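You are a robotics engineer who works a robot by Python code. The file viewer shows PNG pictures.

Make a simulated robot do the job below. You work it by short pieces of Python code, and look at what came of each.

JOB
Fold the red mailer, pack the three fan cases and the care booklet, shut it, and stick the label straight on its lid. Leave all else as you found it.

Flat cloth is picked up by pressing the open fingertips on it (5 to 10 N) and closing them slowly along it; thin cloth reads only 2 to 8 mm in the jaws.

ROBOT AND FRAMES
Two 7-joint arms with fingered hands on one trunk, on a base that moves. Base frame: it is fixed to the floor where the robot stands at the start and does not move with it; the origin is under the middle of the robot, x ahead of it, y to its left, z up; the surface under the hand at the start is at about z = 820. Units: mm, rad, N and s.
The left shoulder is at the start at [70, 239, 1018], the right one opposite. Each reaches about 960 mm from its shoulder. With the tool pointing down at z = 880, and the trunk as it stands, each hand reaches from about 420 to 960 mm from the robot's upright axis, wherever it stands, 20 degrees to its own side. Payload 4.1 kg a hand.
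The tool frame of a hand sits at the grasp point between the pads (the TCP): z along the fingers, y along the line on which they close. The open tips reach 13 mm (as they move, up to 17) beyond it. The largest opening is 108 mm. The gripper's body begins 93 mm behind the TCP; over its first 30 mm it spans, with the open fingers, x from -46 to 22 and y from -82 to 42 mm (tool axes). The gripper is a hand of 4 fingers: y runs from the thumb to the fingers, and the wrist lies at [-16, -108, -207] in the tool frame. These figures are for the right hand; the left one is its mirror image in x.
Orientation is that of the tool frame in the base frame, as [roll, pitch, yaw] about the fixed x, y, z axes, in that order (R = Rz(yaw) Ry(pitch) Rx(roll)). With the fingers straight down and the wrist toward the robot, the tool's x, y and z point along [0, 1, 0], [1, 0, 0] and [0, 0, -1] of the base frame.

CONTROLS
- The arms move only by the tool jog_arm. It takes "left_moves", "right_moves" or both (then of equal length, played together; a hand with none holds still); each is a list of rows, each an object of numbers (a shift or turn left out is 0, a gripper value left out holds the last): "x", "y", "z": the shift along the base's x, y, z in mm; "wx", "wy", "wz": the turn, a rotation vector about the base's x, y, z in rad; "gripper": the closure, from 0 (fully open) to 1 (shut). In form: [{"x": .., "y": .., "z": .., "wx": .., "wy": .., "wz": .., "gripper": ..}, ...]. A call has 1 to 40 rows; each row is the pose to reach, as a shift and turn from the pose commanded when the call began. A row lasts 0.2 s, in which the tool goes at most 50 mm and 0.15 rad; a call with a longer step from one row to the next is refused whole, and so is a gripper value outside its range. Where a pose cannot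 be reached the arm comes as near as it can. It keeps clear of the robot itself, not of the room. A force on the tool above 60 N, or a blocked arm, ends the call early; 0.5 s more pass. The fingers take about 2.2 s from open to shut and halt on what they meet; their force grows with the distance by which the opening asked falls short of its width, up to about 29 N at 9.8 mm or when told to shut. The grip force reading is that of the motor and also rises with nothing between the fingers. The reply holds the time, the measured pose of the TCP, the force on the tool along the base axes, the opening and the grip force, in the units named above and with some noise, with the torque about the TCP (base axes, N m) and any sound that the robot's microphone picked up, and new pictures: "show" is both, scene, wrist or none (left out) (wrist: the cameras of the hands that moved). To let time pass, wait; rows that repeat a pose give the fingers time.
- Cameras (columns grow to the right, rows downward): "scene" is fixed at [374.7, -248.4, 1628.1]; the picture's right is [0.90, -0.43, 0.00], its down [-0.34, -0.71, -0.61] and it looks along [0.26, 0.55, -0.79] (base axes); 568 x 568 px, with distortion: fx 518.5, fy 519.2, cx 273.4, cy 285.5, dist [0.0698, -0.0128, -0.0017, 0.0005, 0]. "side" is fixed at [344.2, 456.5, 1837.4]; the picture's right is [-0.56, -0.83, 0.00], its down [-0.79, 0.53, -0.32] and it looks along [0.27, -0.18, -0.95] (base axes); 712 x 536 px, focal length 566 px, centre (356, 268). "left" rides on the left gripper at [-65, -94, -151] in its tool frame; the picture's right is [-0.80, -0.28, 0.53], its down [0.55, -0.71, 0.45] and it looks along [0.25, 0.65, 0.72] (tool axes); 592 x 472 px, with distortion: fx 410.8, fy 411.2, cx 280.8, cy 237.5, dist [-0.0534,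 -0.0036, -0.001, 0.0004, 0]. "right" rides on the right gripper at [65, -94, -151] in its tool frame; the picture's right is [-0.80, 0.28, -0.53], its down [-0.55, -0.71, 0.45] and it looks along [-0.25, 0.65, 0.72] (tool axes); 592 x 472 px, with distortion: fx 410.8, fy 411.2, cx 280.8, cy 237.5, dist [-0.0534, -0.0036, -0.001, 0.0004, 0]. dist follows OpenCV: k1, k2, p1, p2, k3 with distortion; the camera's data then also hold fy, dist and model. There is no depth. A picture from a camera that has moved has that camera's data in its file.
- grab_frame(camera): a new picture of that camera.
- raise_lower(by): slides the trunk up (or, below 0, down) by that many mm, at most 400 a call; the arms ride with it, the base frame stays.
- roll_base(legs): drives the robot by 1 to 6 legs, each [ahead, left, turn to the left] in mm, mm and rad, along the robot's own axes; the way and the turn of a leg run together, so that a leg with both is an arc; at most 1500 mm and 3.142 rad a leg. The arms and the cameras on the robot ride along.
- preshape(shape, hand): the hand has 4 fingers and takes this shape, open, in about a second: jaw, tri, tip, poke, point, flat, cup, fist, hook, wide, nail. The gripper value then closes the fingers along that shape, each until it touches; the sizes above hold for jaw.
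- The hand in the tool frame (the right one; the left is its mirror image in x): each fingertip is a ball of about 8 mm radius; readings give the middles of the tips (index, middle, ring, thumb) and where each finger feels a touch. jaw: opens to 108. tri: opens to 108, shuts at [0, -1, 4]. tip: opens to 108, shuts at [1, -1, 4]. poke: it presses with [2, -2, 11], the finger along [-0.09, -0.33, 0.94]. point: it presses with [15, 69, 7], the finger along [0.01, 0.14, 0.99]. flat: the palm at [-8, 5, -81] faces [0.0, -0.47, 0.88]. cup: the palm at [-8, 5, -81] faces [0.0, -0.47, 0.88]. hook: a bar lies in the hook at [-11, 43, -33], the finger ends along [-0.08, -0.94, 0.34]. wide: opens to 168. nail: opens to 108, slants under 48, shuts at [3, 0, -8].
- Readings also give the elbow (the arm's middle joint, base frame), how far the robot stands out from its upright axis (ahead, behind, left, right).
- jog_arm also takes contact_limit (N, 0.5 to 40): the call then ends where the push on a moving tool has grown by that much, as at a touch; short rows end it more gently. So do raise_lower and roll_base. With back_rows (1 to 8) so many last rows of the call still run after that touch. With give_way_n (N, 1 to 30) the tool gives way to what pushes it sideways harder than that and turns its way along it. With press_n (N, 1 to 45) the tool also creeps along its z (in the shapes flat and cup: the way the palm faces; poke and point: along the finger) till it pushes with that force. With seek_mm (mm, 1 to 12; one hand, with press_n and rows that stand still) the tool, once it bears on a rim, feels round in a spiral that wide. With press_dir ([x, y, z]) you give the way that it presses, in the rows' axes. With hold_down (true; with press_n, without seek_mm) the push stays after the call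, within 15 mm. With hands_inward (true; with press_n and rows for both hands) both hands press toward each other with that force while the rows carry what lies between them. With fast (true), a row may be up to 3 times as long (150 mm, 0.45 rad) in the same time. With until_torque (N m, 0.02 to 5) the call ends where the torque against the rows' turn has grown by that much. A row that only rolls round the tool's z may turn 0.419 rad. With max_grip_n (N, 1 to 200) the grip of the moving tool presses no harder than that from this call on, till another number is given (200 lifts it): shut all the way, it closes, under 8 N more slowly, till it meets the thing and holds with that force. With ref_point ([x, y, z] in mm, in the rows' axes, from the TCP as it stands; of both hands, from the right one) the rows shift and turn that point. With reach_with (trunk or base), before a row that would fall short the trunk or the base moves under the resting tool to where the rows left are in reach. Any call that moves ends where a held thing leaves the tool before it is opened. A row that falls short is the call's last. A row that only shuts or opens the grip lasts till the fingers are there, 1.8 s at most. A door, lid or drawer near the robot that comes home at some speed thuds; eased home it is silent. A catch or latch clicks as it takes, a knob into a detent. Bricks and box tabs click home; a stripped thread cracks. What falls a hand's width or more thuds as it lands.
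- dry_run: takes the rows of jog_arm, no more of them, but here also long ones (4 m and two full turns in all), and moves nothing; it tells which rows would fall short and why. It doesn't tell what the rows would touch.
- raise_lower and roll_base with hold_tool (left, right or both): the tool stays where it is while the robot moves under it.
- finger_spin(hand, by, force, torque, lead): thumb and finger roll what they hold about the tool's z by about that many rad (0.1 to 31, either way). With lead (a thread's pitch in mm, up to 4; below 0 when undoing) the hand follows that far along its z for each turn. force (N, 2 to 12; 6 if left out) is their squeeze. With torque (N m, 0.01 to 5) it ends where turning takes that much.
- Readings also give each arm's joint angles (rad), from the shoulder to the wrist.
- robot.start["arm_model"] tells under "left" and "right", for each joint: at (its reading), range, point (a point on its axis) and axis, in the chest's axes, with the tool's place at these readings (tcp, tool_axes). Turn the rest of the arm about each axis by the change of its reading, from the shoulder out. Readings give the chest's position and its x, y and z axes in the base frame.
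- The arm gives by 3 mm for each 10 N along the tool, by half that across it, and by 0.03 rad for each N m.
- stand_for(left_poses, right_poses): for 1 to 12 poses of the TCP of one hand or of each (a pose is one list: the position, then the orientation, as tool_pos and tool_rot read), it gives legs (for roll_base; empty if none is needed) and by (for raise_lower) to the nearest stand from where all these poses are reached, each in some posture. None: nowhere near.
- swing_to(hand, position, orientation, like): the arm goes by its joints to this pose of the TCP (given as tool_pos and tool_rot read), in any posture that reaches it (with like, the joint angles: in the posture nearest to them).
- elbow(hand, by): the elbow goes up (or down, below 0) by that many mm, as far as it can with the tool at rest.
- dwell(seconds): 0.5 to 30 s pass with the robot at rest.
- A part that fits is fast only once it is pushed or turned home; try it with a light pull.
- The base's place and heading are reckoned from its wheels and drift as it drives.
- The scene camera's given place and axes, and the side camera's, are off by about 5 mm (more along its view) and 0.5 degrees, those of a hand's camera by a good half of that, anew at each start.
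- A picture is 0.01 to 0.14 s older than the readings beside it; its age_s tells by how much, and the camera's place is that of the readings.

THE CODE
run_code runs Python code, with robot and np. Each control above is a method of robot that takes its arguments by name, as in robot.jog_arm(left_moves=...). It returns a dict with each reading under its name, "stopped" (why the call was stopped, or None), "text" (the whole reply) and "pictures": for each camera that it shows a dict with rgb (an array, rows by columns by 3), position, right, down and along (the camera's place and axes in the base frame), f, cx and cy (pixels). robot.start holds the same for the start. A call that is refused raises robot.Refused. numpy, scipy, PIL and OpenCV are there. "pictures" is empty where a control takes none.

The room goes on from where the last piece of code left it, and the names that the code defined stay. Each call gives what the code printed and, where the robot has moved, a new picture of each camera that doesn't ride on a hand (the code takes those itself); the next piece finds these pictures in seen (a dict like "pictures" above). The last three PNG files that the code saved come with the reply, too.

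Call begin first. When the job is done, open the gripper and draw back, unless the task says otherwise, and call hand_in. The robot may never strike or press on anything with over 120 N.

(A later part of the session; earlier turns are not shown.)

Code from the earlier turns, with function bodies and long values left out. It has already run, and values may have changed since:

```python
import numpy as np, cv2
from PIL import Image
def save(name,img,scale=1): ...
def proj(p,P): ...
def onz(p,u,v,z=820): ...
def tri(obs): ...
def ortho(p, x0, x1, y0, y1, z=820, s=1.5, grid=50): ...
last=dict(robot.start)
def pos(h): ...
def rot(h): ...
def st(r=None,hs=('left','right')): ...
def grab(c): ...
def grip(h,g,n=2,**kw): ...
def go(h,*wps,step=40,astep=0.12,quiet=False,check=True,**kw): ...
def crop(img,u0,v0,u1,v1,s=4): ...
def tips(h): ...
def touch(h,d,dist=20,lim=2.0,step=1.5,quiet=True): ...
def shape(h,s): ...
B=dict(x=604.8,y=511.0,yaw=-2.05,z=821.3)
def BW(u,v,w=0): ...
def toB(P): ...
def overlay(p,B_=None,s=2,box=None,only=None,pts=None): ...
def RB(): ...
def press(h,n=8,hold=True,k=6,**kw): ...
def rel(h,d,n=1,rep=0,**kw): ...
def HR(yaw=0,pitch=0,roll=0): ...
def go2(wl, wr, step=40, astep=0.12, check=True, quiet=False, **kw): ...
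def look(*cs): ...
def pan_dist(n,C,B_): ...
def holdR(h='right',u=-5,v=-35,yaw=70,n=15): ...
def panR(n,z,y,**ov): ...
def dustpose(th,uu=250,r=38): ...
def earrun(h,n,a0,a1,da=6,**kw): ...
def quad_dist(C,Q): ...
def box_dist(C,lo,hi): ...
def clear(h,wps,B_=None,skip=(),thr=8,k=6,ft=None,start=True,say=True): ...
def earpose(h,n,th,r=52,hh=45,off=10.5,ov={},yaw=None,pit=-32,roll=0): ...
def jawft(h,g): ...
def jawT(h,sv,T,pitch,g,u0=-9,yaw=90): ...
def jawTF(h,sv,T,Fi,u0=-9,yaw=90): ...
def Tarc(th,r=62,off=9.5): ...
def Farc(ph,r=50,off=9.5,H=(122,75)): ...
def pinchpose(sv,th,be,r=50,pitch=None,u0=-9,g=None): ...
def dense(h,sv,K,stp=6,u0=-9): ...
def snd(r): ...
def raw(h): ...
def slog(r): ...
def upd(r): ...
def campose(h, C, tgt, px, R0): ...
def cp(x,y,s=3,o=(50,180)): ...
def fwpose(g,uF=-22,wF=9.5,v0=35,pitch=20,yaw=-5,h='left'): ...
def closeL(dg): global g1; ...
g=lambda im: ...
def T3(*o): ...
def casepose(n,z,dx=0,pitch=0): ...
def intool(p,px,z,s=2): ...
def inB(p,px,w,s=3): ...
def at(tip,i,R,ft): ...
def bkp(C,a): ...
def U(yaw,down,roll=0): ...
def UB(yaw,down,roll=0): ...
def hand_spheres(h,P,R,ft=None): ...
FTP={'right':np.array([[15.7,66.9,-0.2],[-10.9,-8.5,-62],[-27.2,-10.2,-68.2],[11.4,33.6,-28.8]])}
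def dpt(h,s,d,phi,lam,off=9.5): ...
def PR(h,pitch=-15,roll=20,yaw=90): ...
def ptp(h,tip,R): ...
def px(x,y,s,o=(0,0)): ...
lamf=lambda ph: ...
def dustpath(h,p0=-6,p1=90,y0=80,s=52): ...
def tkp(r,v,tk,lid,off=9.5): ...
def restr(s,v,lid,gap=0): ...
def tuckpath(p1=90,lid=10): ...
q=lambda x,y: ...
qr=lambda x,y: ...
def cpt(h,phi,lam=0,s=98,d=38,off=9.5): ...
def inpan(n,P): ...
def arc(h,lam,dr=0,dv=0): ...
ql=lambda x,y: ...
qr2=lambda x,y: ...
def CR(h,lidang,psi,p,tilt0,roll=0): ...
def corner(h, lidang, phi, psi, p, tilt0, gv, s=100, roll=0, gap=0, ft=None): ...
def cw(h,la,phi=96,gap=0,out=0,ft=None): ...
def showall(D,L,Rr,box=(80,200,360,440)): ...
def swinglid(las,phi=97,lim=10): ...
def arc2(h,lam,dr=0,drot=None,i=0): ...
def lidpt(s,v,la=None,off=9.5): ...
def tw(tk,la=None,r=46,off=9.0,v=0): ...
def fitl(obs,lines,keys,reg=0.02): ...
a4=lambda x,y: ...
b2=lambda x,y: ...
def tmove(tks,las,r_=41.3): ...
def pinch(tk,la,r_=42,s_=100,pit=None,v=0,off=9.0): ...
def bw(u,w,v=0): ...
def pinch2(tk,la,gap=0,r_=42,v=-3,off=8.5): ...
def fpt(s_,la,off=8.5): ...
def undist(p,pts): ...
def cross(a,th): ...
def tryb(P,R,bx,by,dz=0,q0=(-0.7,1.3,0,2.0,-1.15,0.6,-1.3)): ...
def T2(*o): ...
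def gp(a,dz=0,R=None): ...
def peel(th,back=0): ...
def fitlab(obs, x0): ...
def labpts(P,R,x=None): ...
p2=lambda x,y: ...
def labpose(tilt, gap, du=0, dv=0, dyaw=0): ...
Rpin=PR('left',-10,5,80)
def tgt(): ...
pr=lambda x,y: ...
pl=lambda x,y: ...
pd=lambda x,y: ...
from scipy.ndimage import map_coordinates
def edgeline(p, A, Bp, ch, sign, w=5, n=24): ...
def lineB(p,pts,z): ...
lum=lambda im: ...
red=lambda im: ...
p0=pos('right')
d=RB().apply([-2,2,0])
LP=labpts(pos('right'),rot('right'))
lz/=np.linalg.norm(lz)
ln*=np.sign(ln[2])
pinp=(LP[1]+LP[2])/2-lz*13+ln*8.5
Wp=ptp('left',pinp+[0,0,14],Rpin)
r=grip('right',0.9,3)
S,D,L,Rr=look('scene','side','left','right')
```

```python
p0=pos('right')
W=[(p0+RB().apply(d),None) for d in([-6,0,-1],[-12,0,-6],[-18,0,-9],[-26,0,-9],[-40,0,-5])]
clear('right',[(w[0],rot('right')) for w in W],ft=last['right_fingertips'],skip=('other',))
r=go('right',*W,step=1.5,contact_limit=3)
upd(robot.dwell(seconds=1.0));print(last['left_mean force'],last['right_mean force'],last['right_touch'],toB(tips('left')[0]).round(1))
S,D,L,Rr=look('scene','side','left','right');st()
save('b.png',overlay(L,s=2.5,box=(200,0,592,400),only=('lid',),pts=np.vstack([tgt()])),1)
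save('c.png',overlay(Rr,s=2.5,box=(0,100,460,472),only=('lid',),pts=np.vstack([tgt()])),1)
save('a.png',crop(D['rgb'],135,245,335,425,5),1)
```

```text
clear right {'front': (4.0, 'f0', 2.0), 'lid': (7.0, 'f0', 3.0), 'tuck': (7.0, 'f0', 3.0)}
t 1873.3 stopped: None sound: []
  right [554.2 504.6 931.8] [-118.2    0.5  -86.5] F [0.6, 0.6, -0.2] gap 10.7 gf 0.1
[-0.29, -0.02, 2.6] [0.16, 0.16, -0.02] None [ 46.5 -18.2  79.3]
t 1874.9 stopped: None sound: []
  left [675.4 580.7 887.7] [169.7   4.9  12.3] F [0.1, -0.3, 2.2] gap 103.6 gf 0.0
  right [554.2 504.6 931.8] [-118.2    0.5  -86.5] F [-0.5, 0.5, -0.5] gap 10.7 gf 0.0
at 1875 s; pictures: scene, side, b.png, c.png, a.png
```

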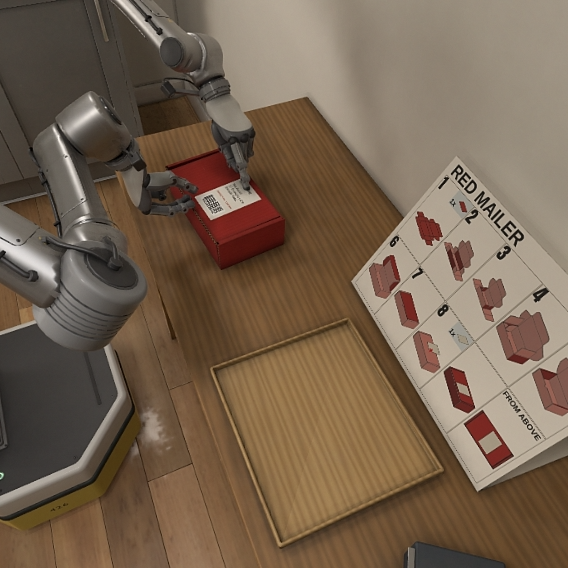

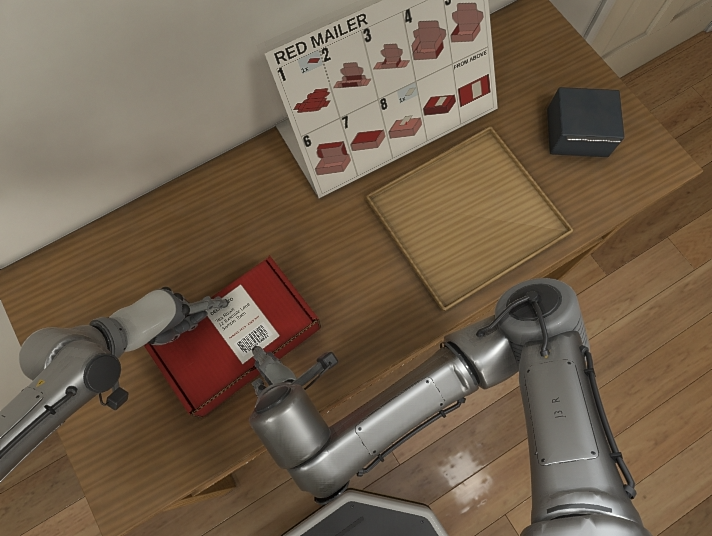

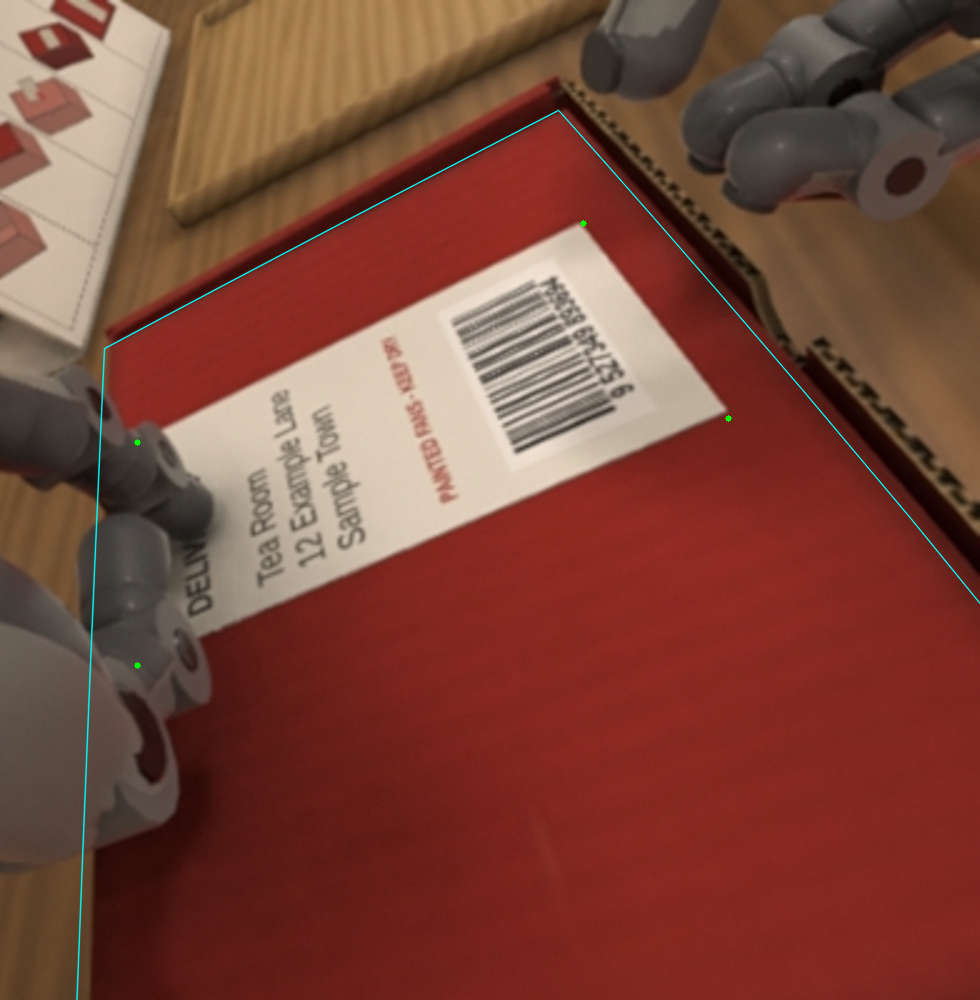

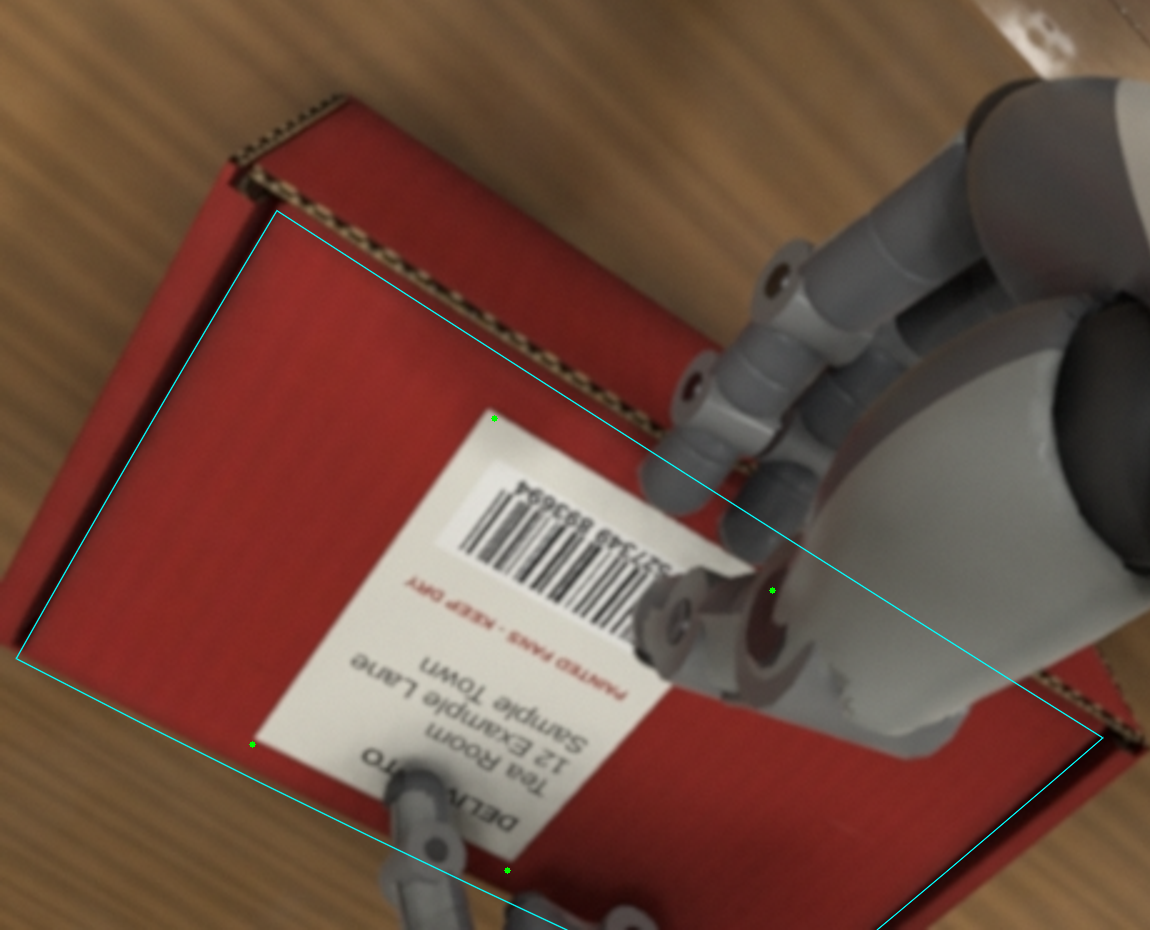

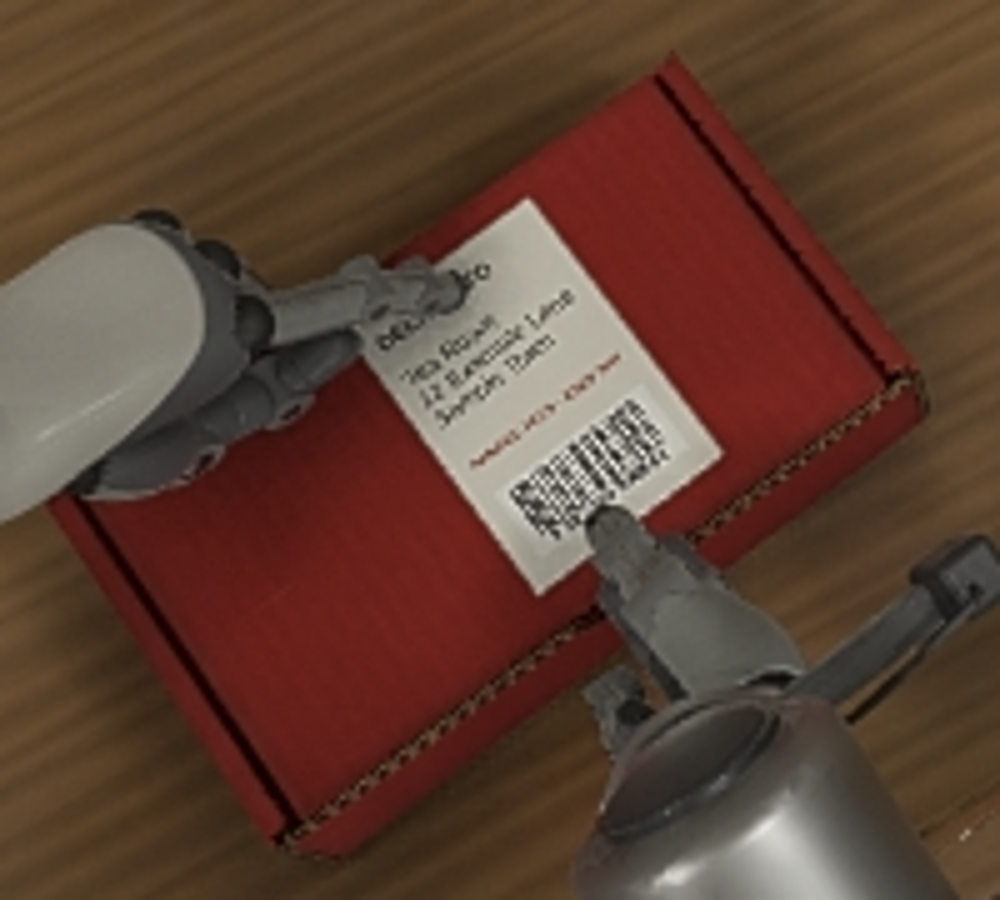

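```python
r=go('right',(pos('right')+RB().apply([-25,-60,25]),U(0,22)),(np.array([540,330,1000.]),U(-10,20)),step=20)
r=press('left',10,hold=False,k=8);upd(robot.dwell(seconds=1.0));print('press0',last['left_mean force'])
def dab(u,v,n=10):
    r=rel('left',[0,0,14],3)
    go('left',ptp('left',BW(u,v,88),Rpin),step=20,quiet=True)
    r=touch('left',[0,0,-1],16,lim=2,step=1.5)
    r=press('left',n,hold=False,k=7);upd(robot.dwell(seconds=1.0))
    print((u,v),toB(tips('left')[0]).round(1),last['left_mean force'],r['stopped'])
for u,v in((0,-20),(-45,-20)): dab(u,v)
rel('left',[0,0,30],4)
S,D,L,Rr=look('scene','side','left','right');st()
save('b.png',overlay(L,s=2,only=('lid',),pts=np.vstack([tgt()])),1)
save('a.png',crop(D['rgb'],135,245,335,425,5),1)
```

```text
t 1877.5 stopped: None sound: []
  right [539.  328.3 997.9] [-110.2    0.2 -100. ] F [-0.4, 0.3, 0.3] gap 10.7 gf 0.0
press0 [0.05, 2.51, 10.79]
(0, -20) [ -0.9 -22.9  75.4] [-0.5, 1.61, 9.18] None
(-45, -20) [-42.6 -19.5  76.1] [-0.18, 2.18, 9.73] None
t 1899.0 stopped: None sound: []
  left [584.8 574.3 907.1] [170.1   5.2  13. ] F [-0.1, -0.2, 0.2] gap 0.0 gf 0.1
  right [539.  330.  998.9] [-110.4    0.1 -100.2] F [-0.1, 0.3, 0.5] gap 10.7 gf 0.1
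at 1899 s; pictures: scene, side, b.png, a.png
```

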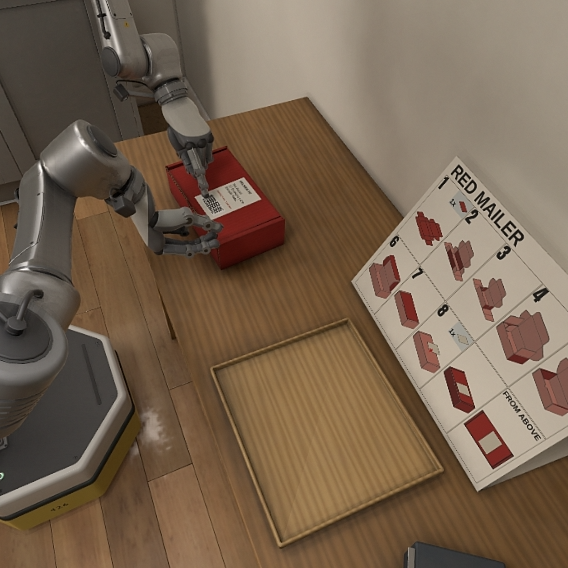

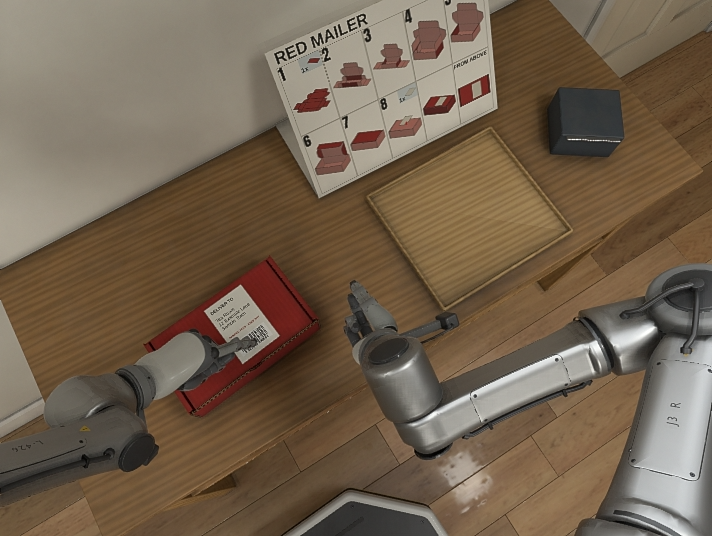

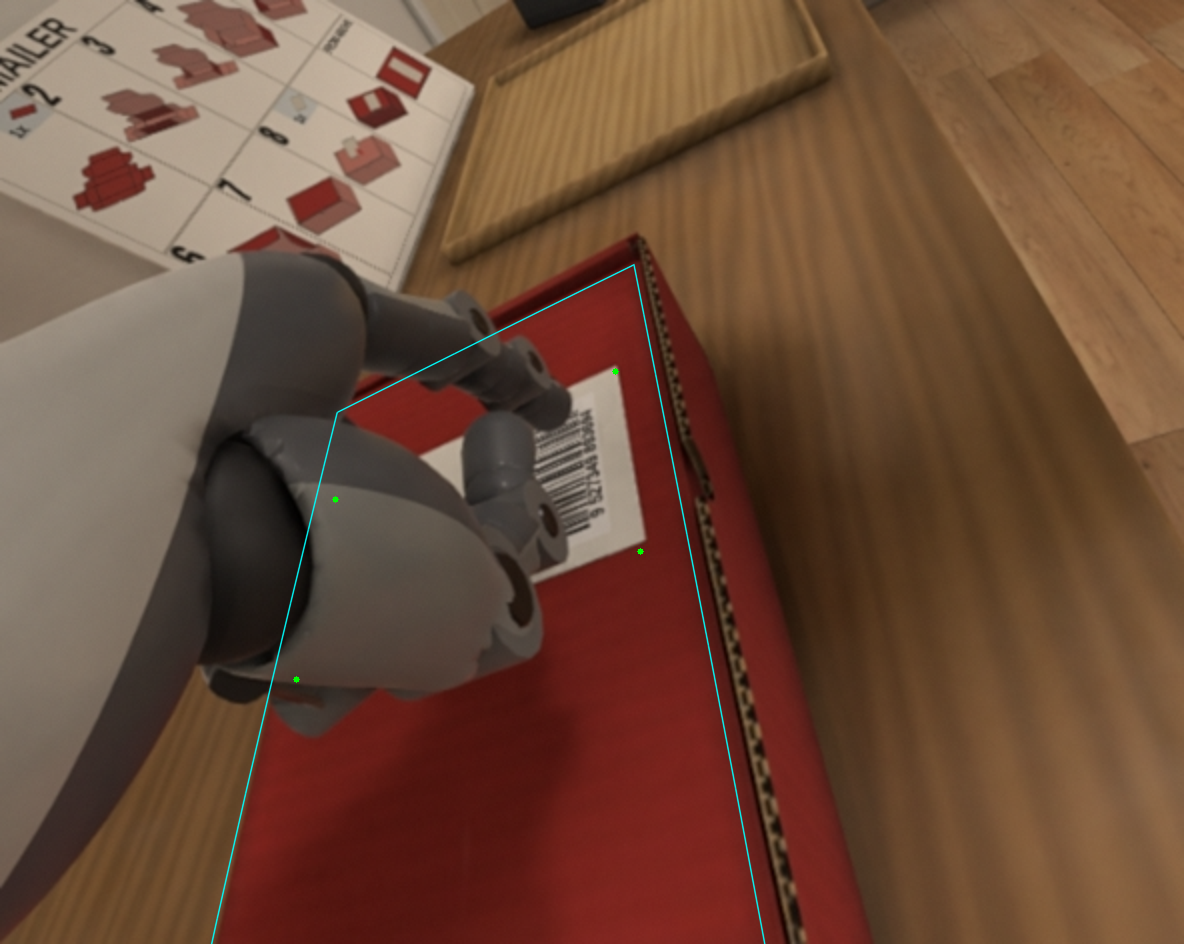

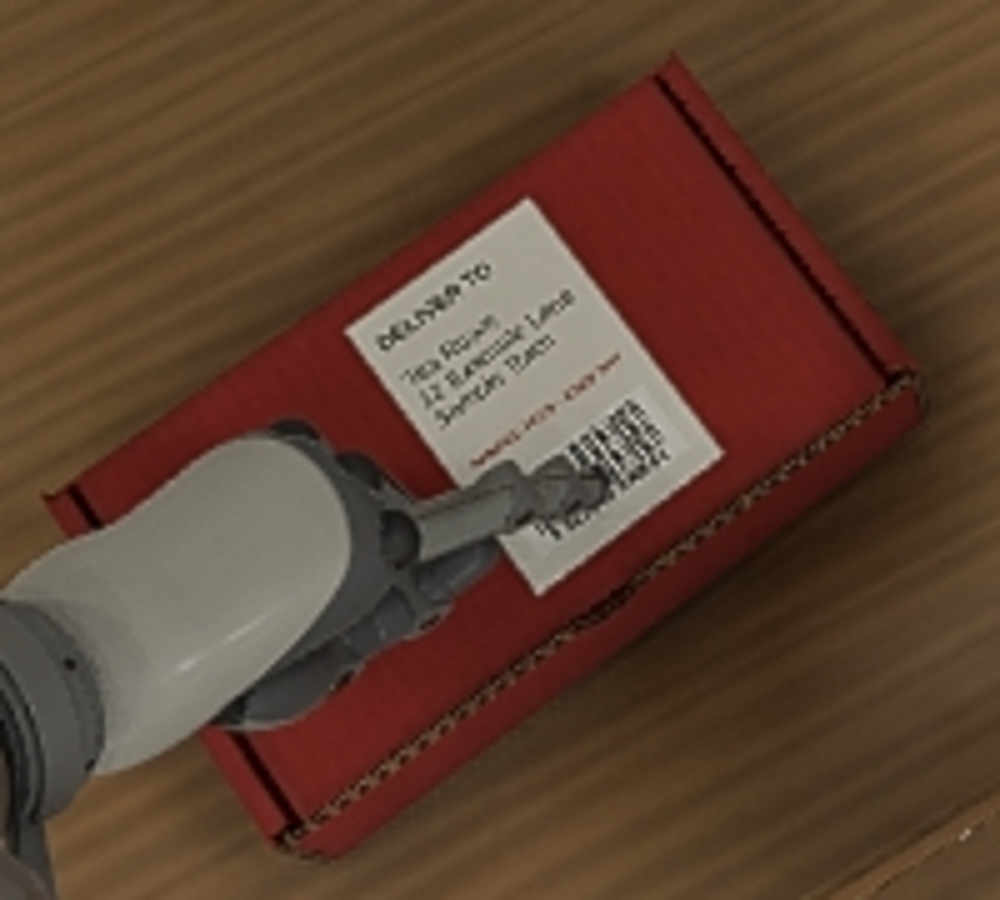

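```python
for u,v in((-46,-47),(0,-47),(45,-47),(45,7),(0,7),(-46,7)): dab(u,v)
rel('left',[0,0,30],4)
S,D,L,Rr=look('scene','side','left','right');st()
D0=D
save('a.png',crop(D['rgb'],135,245,335,425,5),1)
```

```text
(-46, -47) [-46.7 -48.1  74.5] [0.0, 1.51, 9.5] None
(0, -47) [ -0.8 -47.3  76.1] [0.44, 2.11, 9.97] None
(45, -47) [ 45.7 -47.6  78.5] [-0.08, 1.44, 9.7] None
(45, 7) [43.9  6.4 77.9] [0.09, 2.24, 9.77] None
(0, 7) [-2.1  6.9 76.6] [0.74, 2.21, 9.61] None
(-46, 7) [-47.3   6.2  75.2] [-0.35, 1.53, 9.32] None
t 1947.1 stopped: None sound: []
  left [579.8 601.1 906.5] [170.1   5.   12.4] F [-0.3, 0.3, 0.4] gap 103.8 gf 0.0
  right [539.  330.1 998.9] [-110.4    0.1 -100.2] F [-0.8, -0.7, -0.1] gap 10.7 gf 0.1
at 1947 s; pictures: scene, side, a.png
```

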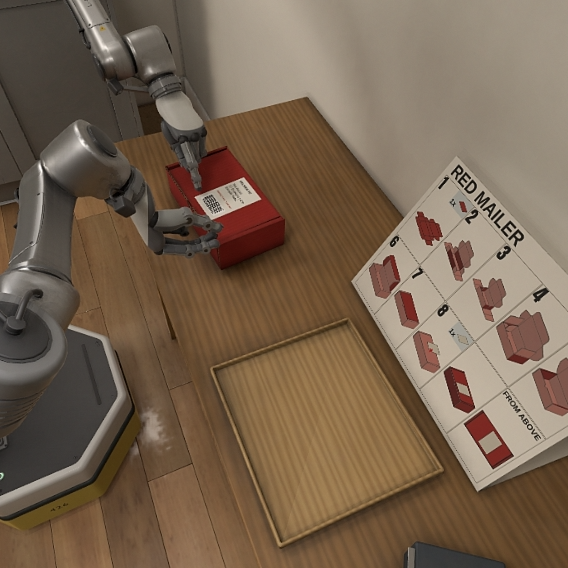

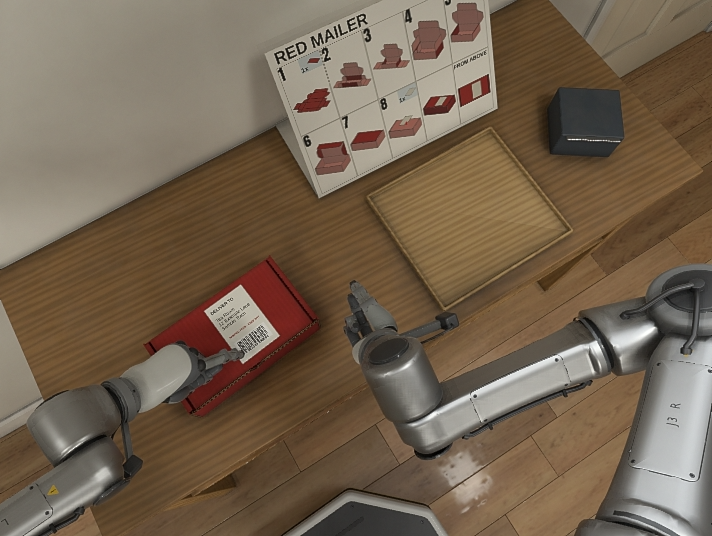

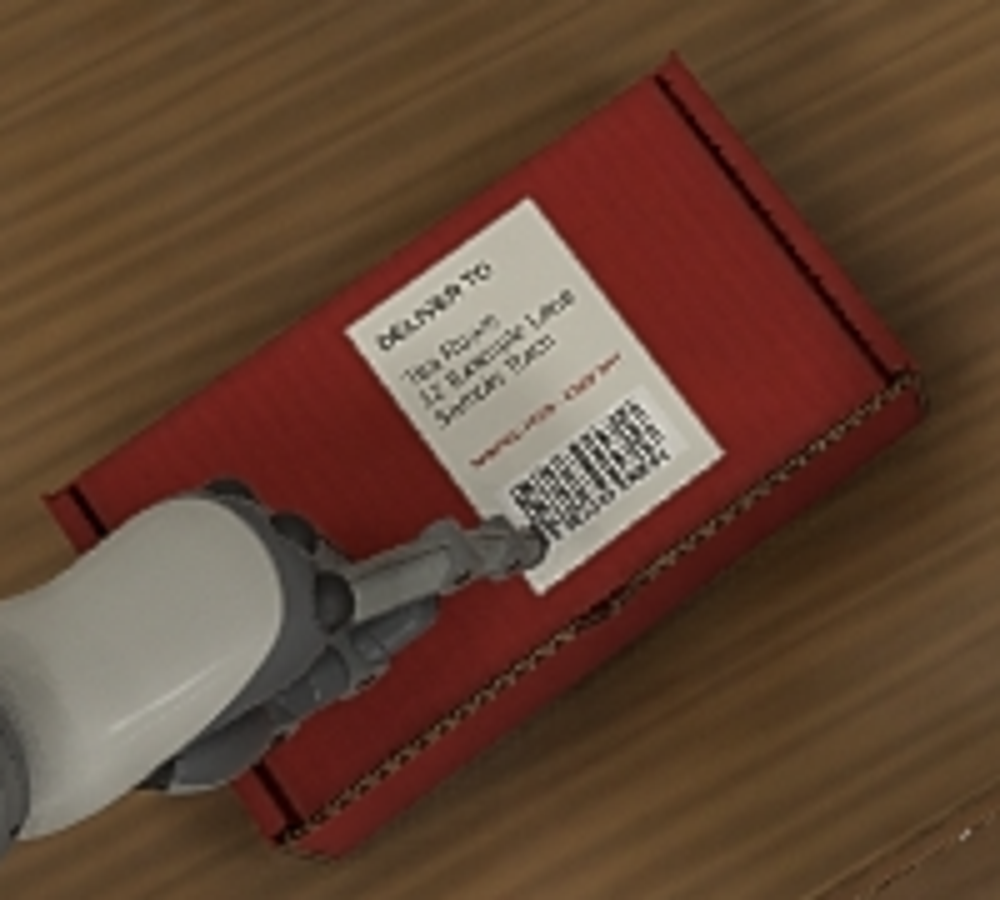

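```python
go('left',ptp('left',BW(-45,-10,88),Rpin),step=20,quiet=True)
r=touch('left',[0,0,-1],16,lim=1.5,step=1.5)
r=press('left',3,hold=False,k=5)
D1,=look('side')
d=RB().apply([0,-1,0])
for k in range(3):
    rows=[dict(x=float(d[0]*s_),y=float(d[1]*s_)) for s_ in(1,2,3,4,5)]
    r=upd(robot.jog_arm(left_moves=rows,press_n=3,press_dir=[0,0,-1]));print(r['left_wrist_force'],toB(tips('left')[0]).round(1))
upd(robot.dwell(seconds=0.6));print(last['left_mean force'])
rel('left',[0,0,30],4)
r=go('left',ptp('left',BW(-20,130,170),Rpin),step=25)
D2,=look('side')
save('a.png',np.hstack([crop(D0['rgb'],135,245,335,425,4),crop(D2['rgb'],135,245,335,425,4)]),1)
def labmeas(p):
    T=tgt();out={}
    for nm,(i,j) in{'right':(0,1),'far':(1,2),'left':(2,3),'near':(3,0)}.items():
        a_,b_=T[i]+(T[j]-T[i])*.1,T[j]+(T[i]-T[j])*.1
        pts=edgeline(p,a_,b_,lum,1,w=5);Q=toB(np.array([onz(p,*q_,z_) for q_,z_ in zip(pts,np.linspace(a_[2],b_[2],len(pts)))]))
        k=1 if nm in('right','left') else 0;c=np.polyfit(Q[:,1-k],Q[:,k],1)
        out[nm]=(round(float(Q[:,k].mean()),1),round(float(np.degrees(np.arctan(c[0]))*(1 if k else -1)),2))
    be=np.vstack([edgeline(p,BW(73,a,73.5),BW(73,b,73.5),red,1,w=6,n=14) for a,b in((-115,-5),(5,112))])
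    c,d,Q=lineB(p,be,73.5);out['back']=(round(float(c[0]),1),round(float(np.degrees(np.arctan(-d[0]/d[1]))),2));return out
print(labmeas(D0));print(labmeas(D2))
```

```text
[-0.6, 1.7, 3.6] [-44.6 -13.8  75.4]
[-0.2, 2.4, 3.9] [-46.4 -18.5  75.6]
[0.2, 0.5, 1.6] [-44.8 -25.7  77.1]
[0.05, -0.81, 1.99]
t 1960.9 stopped: None sound: []
  left [599.  727.1 980.7] [169.9   5.2  12.6] F [-0.4, -0.1, 0.5] gap 103.8 gf 0.1
{'right': (-61.0, 1.19), 'far': (60.8, 1.4), 'left': (17.1, -2.43), 'near': (-54.4, 1.62), 'back': (72.0, 0.0)}
{'right': (-61.0, 1.25), 'far': (60.9, 1.47), 'left': (15.6, 1.23), 'near': (-54.3, 1.65), 'back': (72.1, -0.1)}
at 1962 s; pictures: scene, side, a.png
```

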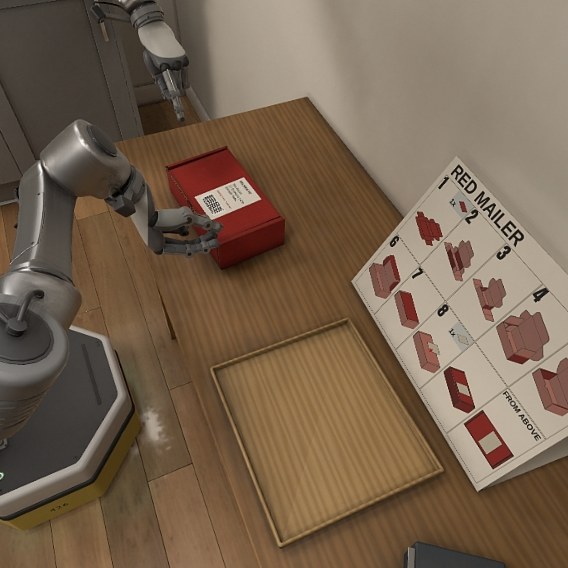

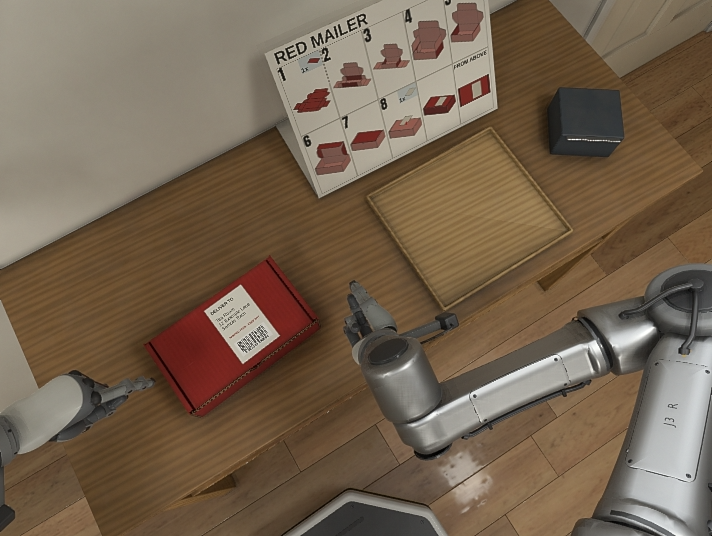

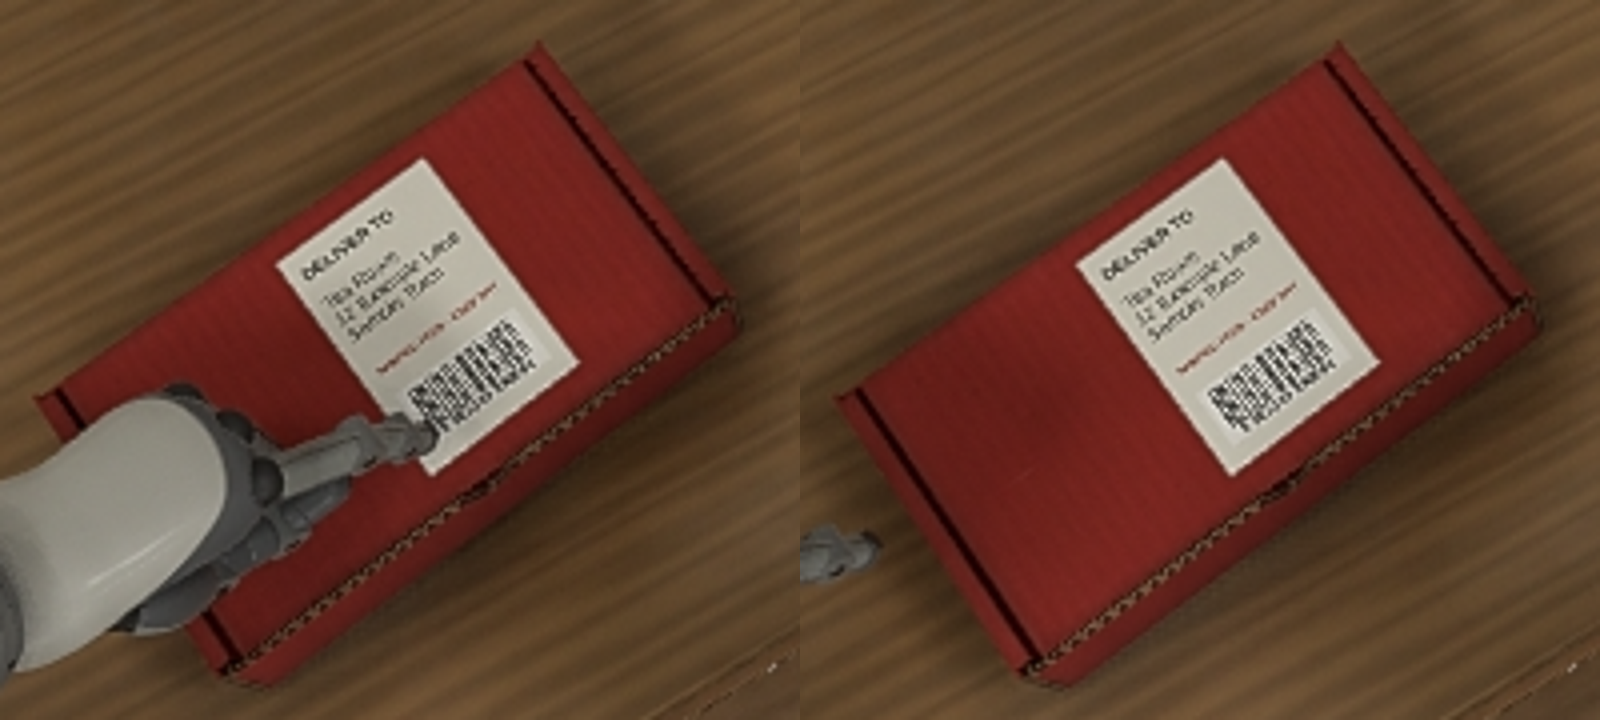

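```python
L,=look('left')
m=labmeas(L);print(m)
be=np.vstack([edgeline(L,BW(71,a,73.5),BW(71,b,73.5),red,1,w=5,n=14) for a,b in((-115,-65),(25,112))]);c,d,Q=lineB(L,be,73.5);print('back',c,np.degrees(np.arctan(-d[0]/d[1])))
be=np.vstack([edgeline(D2,BW(73.5,a,73.5),BW(73.5,b,73.5),red,1,w=5,n=14) for a,b in((-115,-65),(25,112))]);c,d,Q=lineB(D2,be,73.5);print('back side',c,np.degrees(np.arctan(-d[0]/d[1])))
Bsave=dict(B)
o=ortho(L,B['x']-110,B['x']+110,B['y']-160,B['y']+160,z=B['z']+73,s=3,grid=0)
save('a.png',np.array(Image.fromarray(o).rotate(-B['yaw'],Image.BICUBIC)),1)
save('b.png',g(L['rgb']),2)
for h in('left','right'): shape(h,'jaw')
upd(robot.jog_arm(left_moves=[dict(gripper=0.)]*2,right_moves=[dict(gripper=0.)]*2,max_grip_n=200))
r=go2([(np.array([520,830,1090.]),HR(-45,-15,0))],[(np.array([520,270,1050.]),U(-15,20))],step=25,astep=0.1)
upd(robot.dwell(seconds=10))
S,D=look('scene','side');st()
save('c.png',crop(D['rgb'],135,245,335,425,5),1)
```

```text
{'right': (-58.9, 0.18), 'far': (59.3, -5.74), 'left': (17.3, -0.71), 'near': (-56.6, 0.76), 'back': (73.0, 1.03)}
back [ 70.96364267 -10.84687209] 0.6181349113437155
back side [ 73.24831167 -10.76223042] 0.4680183693334242
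t 1968.6 stopped: None sound: []
  left [ 520.7  829.3 1088. ] [164.7  -0.1  48.6] F [-0.7, 0.4, 0.2] gap 105.7 gf 0.0
  right [ 519.7  270.5 1050.5] [-109.8   -0.1 -105. ] F [0.7, 0.2, -0.3] gap 105.1 gf 0.0
t 1979.2 stopped: None sound: []
  left [ 520.6  829.2 1088.1] [164.7  -0.1  48.6] F [-0.9, -0.1, -0.5] gap 105.7 gf 0.1
  right [ 519.6  270.5 1050.7] [-109.7   -0.1 -105. ] F [0.9, -0.4, 0.6] gap 105.1 gf 0.0
at 1979 s; pictures: scene, side, a.png, b.png, c.png
```

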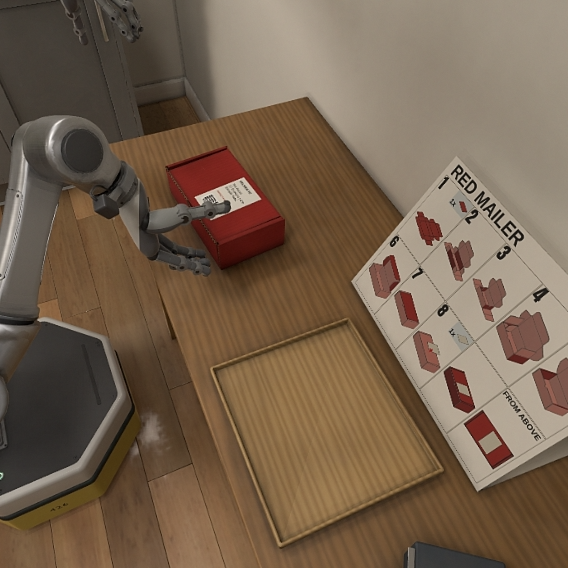

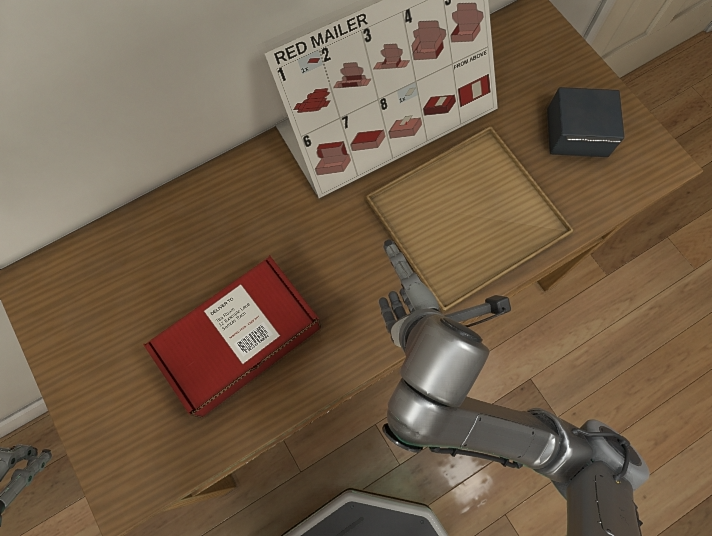

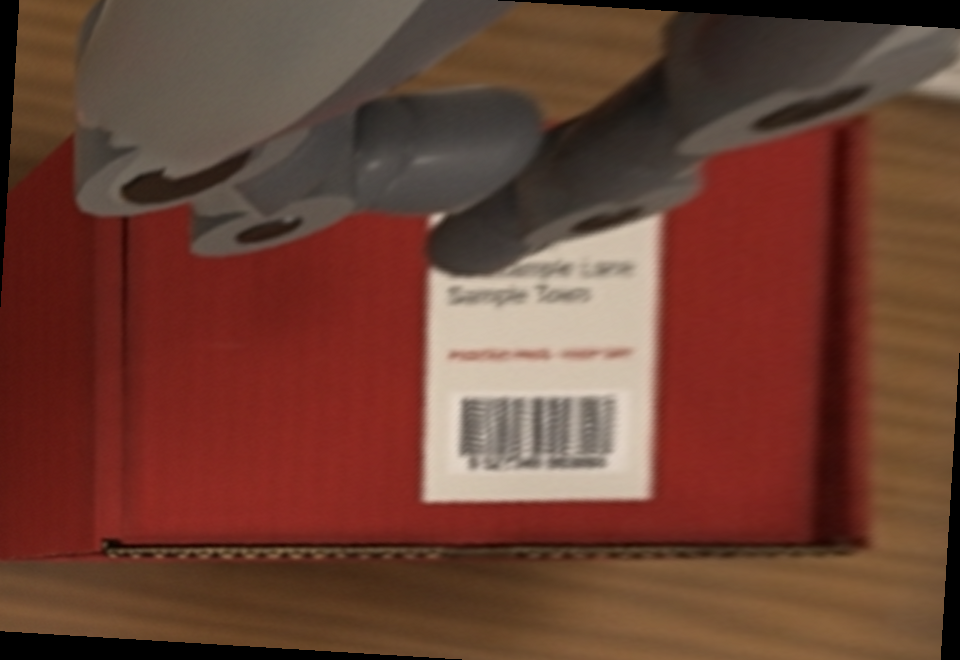

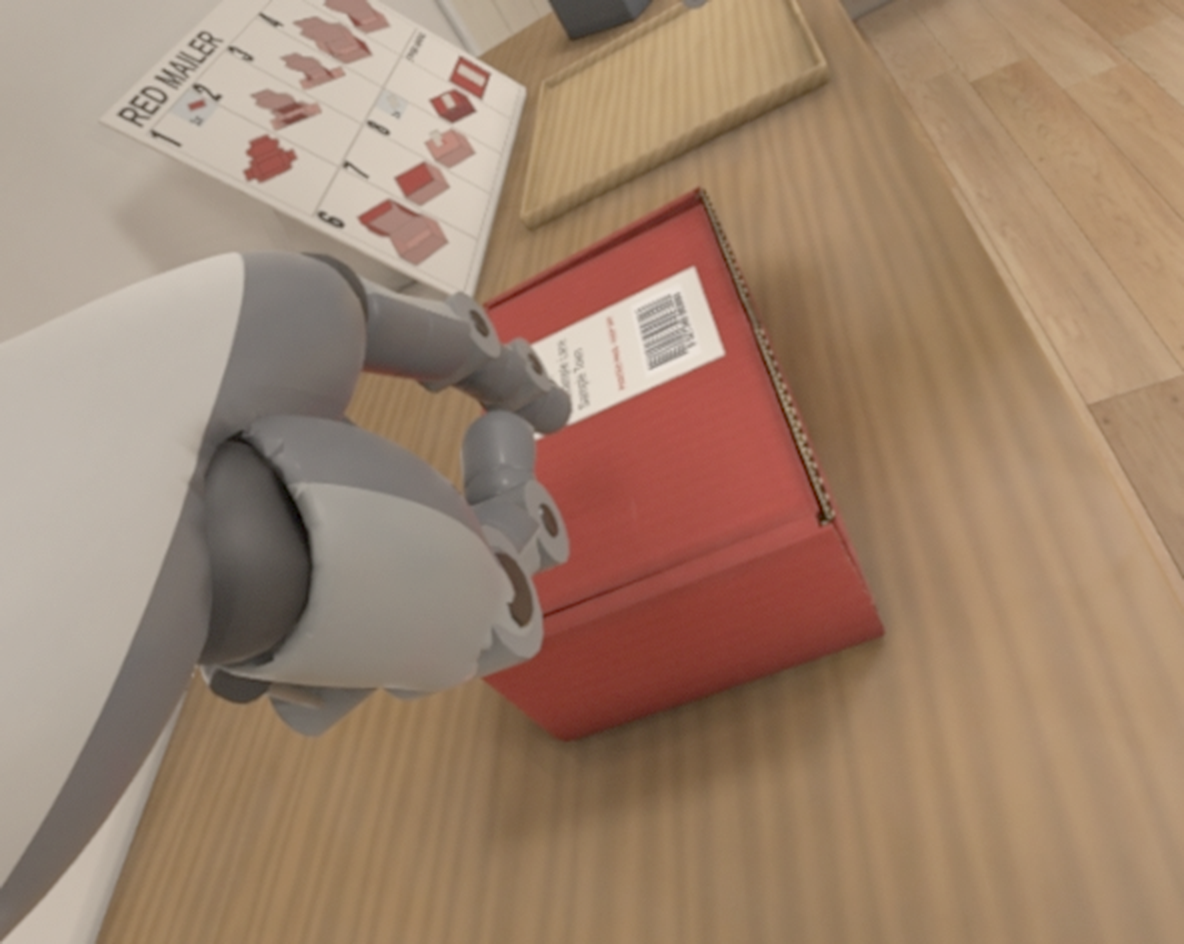

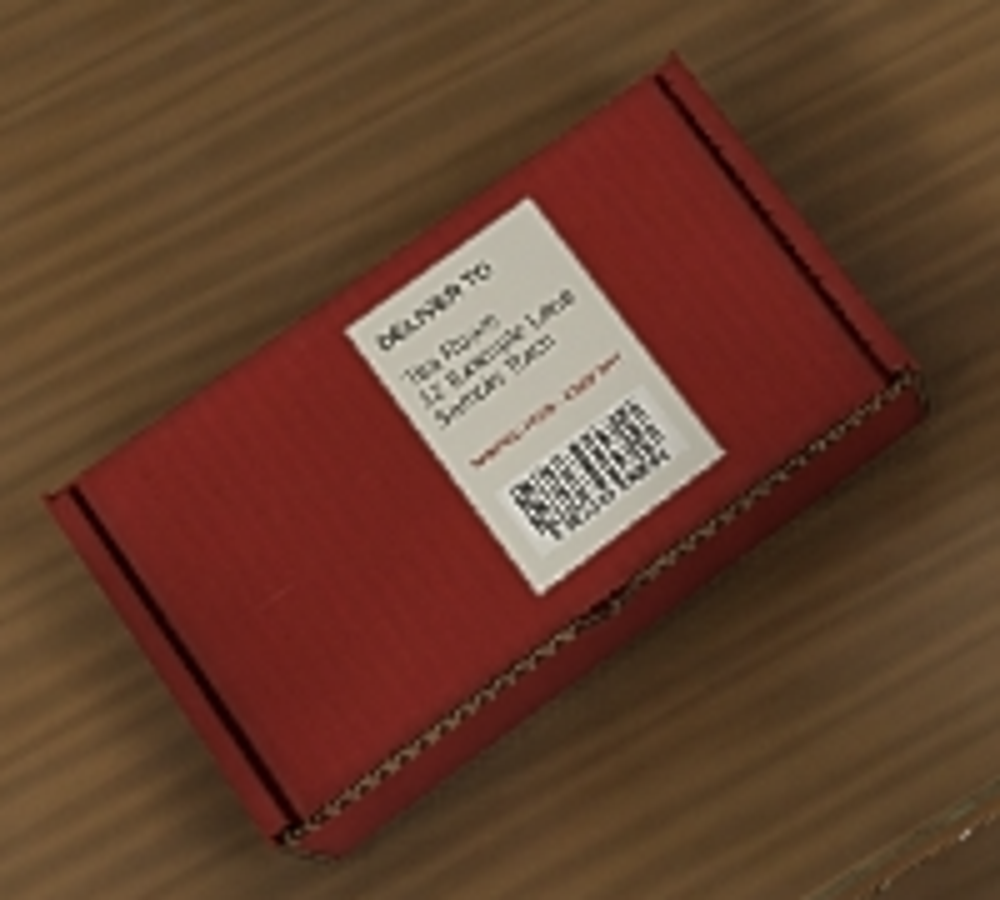

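```python
s0=robot.start['pictures']['side']['rgb'];s1=grab('side')['rgb']
save('a.png',np.hstack([s0,s1]),1.25)
save('b.png',((s0.astype(float)+s1)/2).astype(np.uint8)[0:330,240:712],2.5)
```

```text
at 1979 s; pictures: a.png, b.png
```

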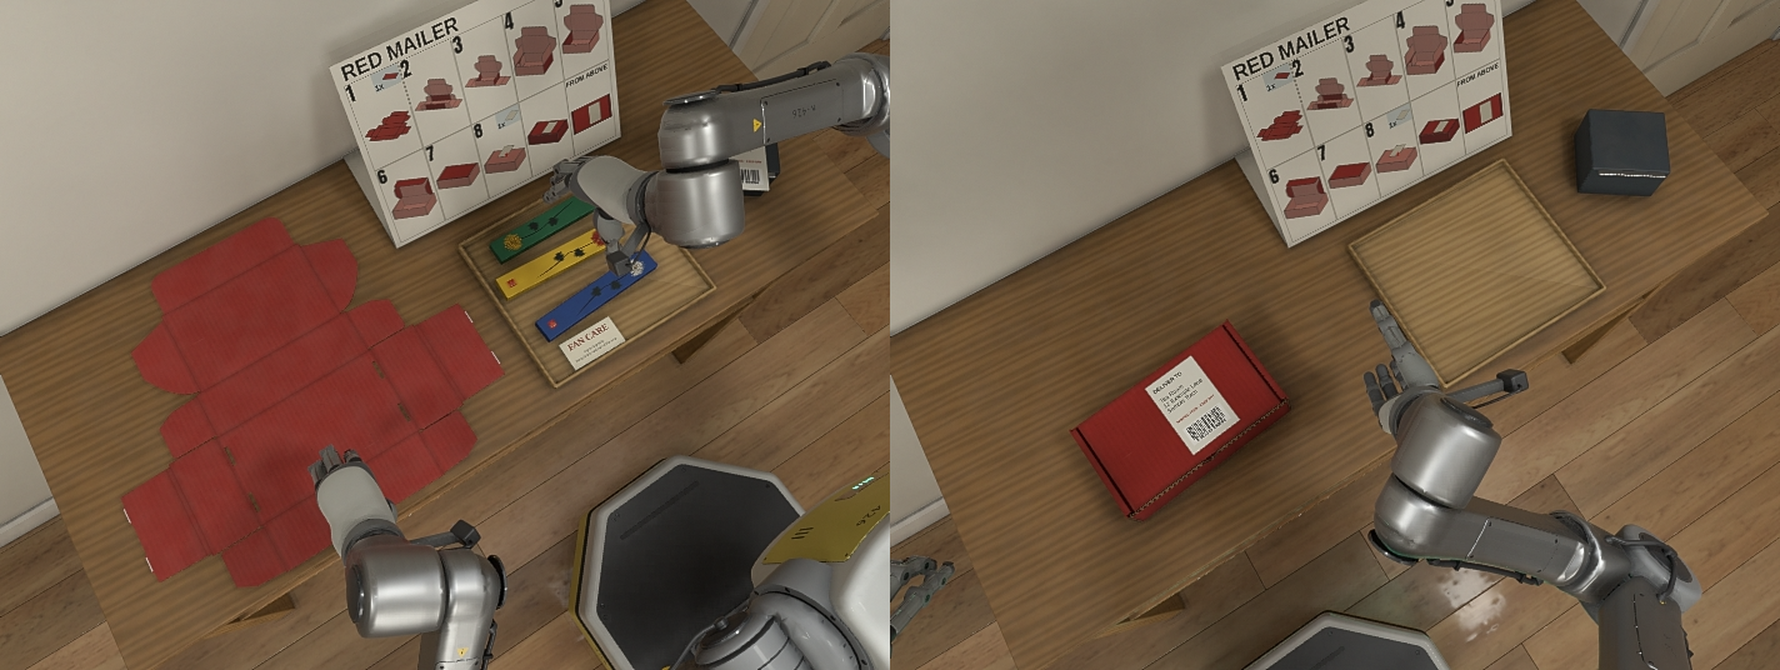

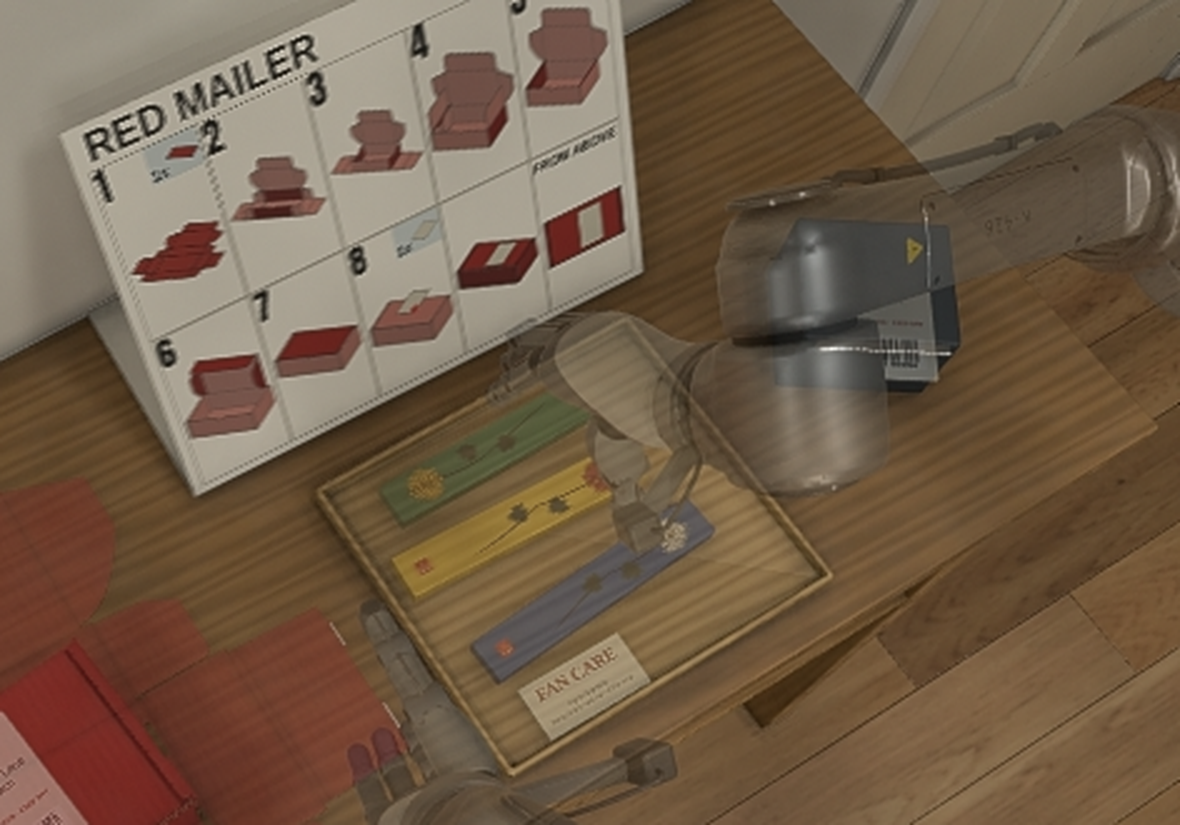

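Request:
hand_in()

```text
Handed in.
```

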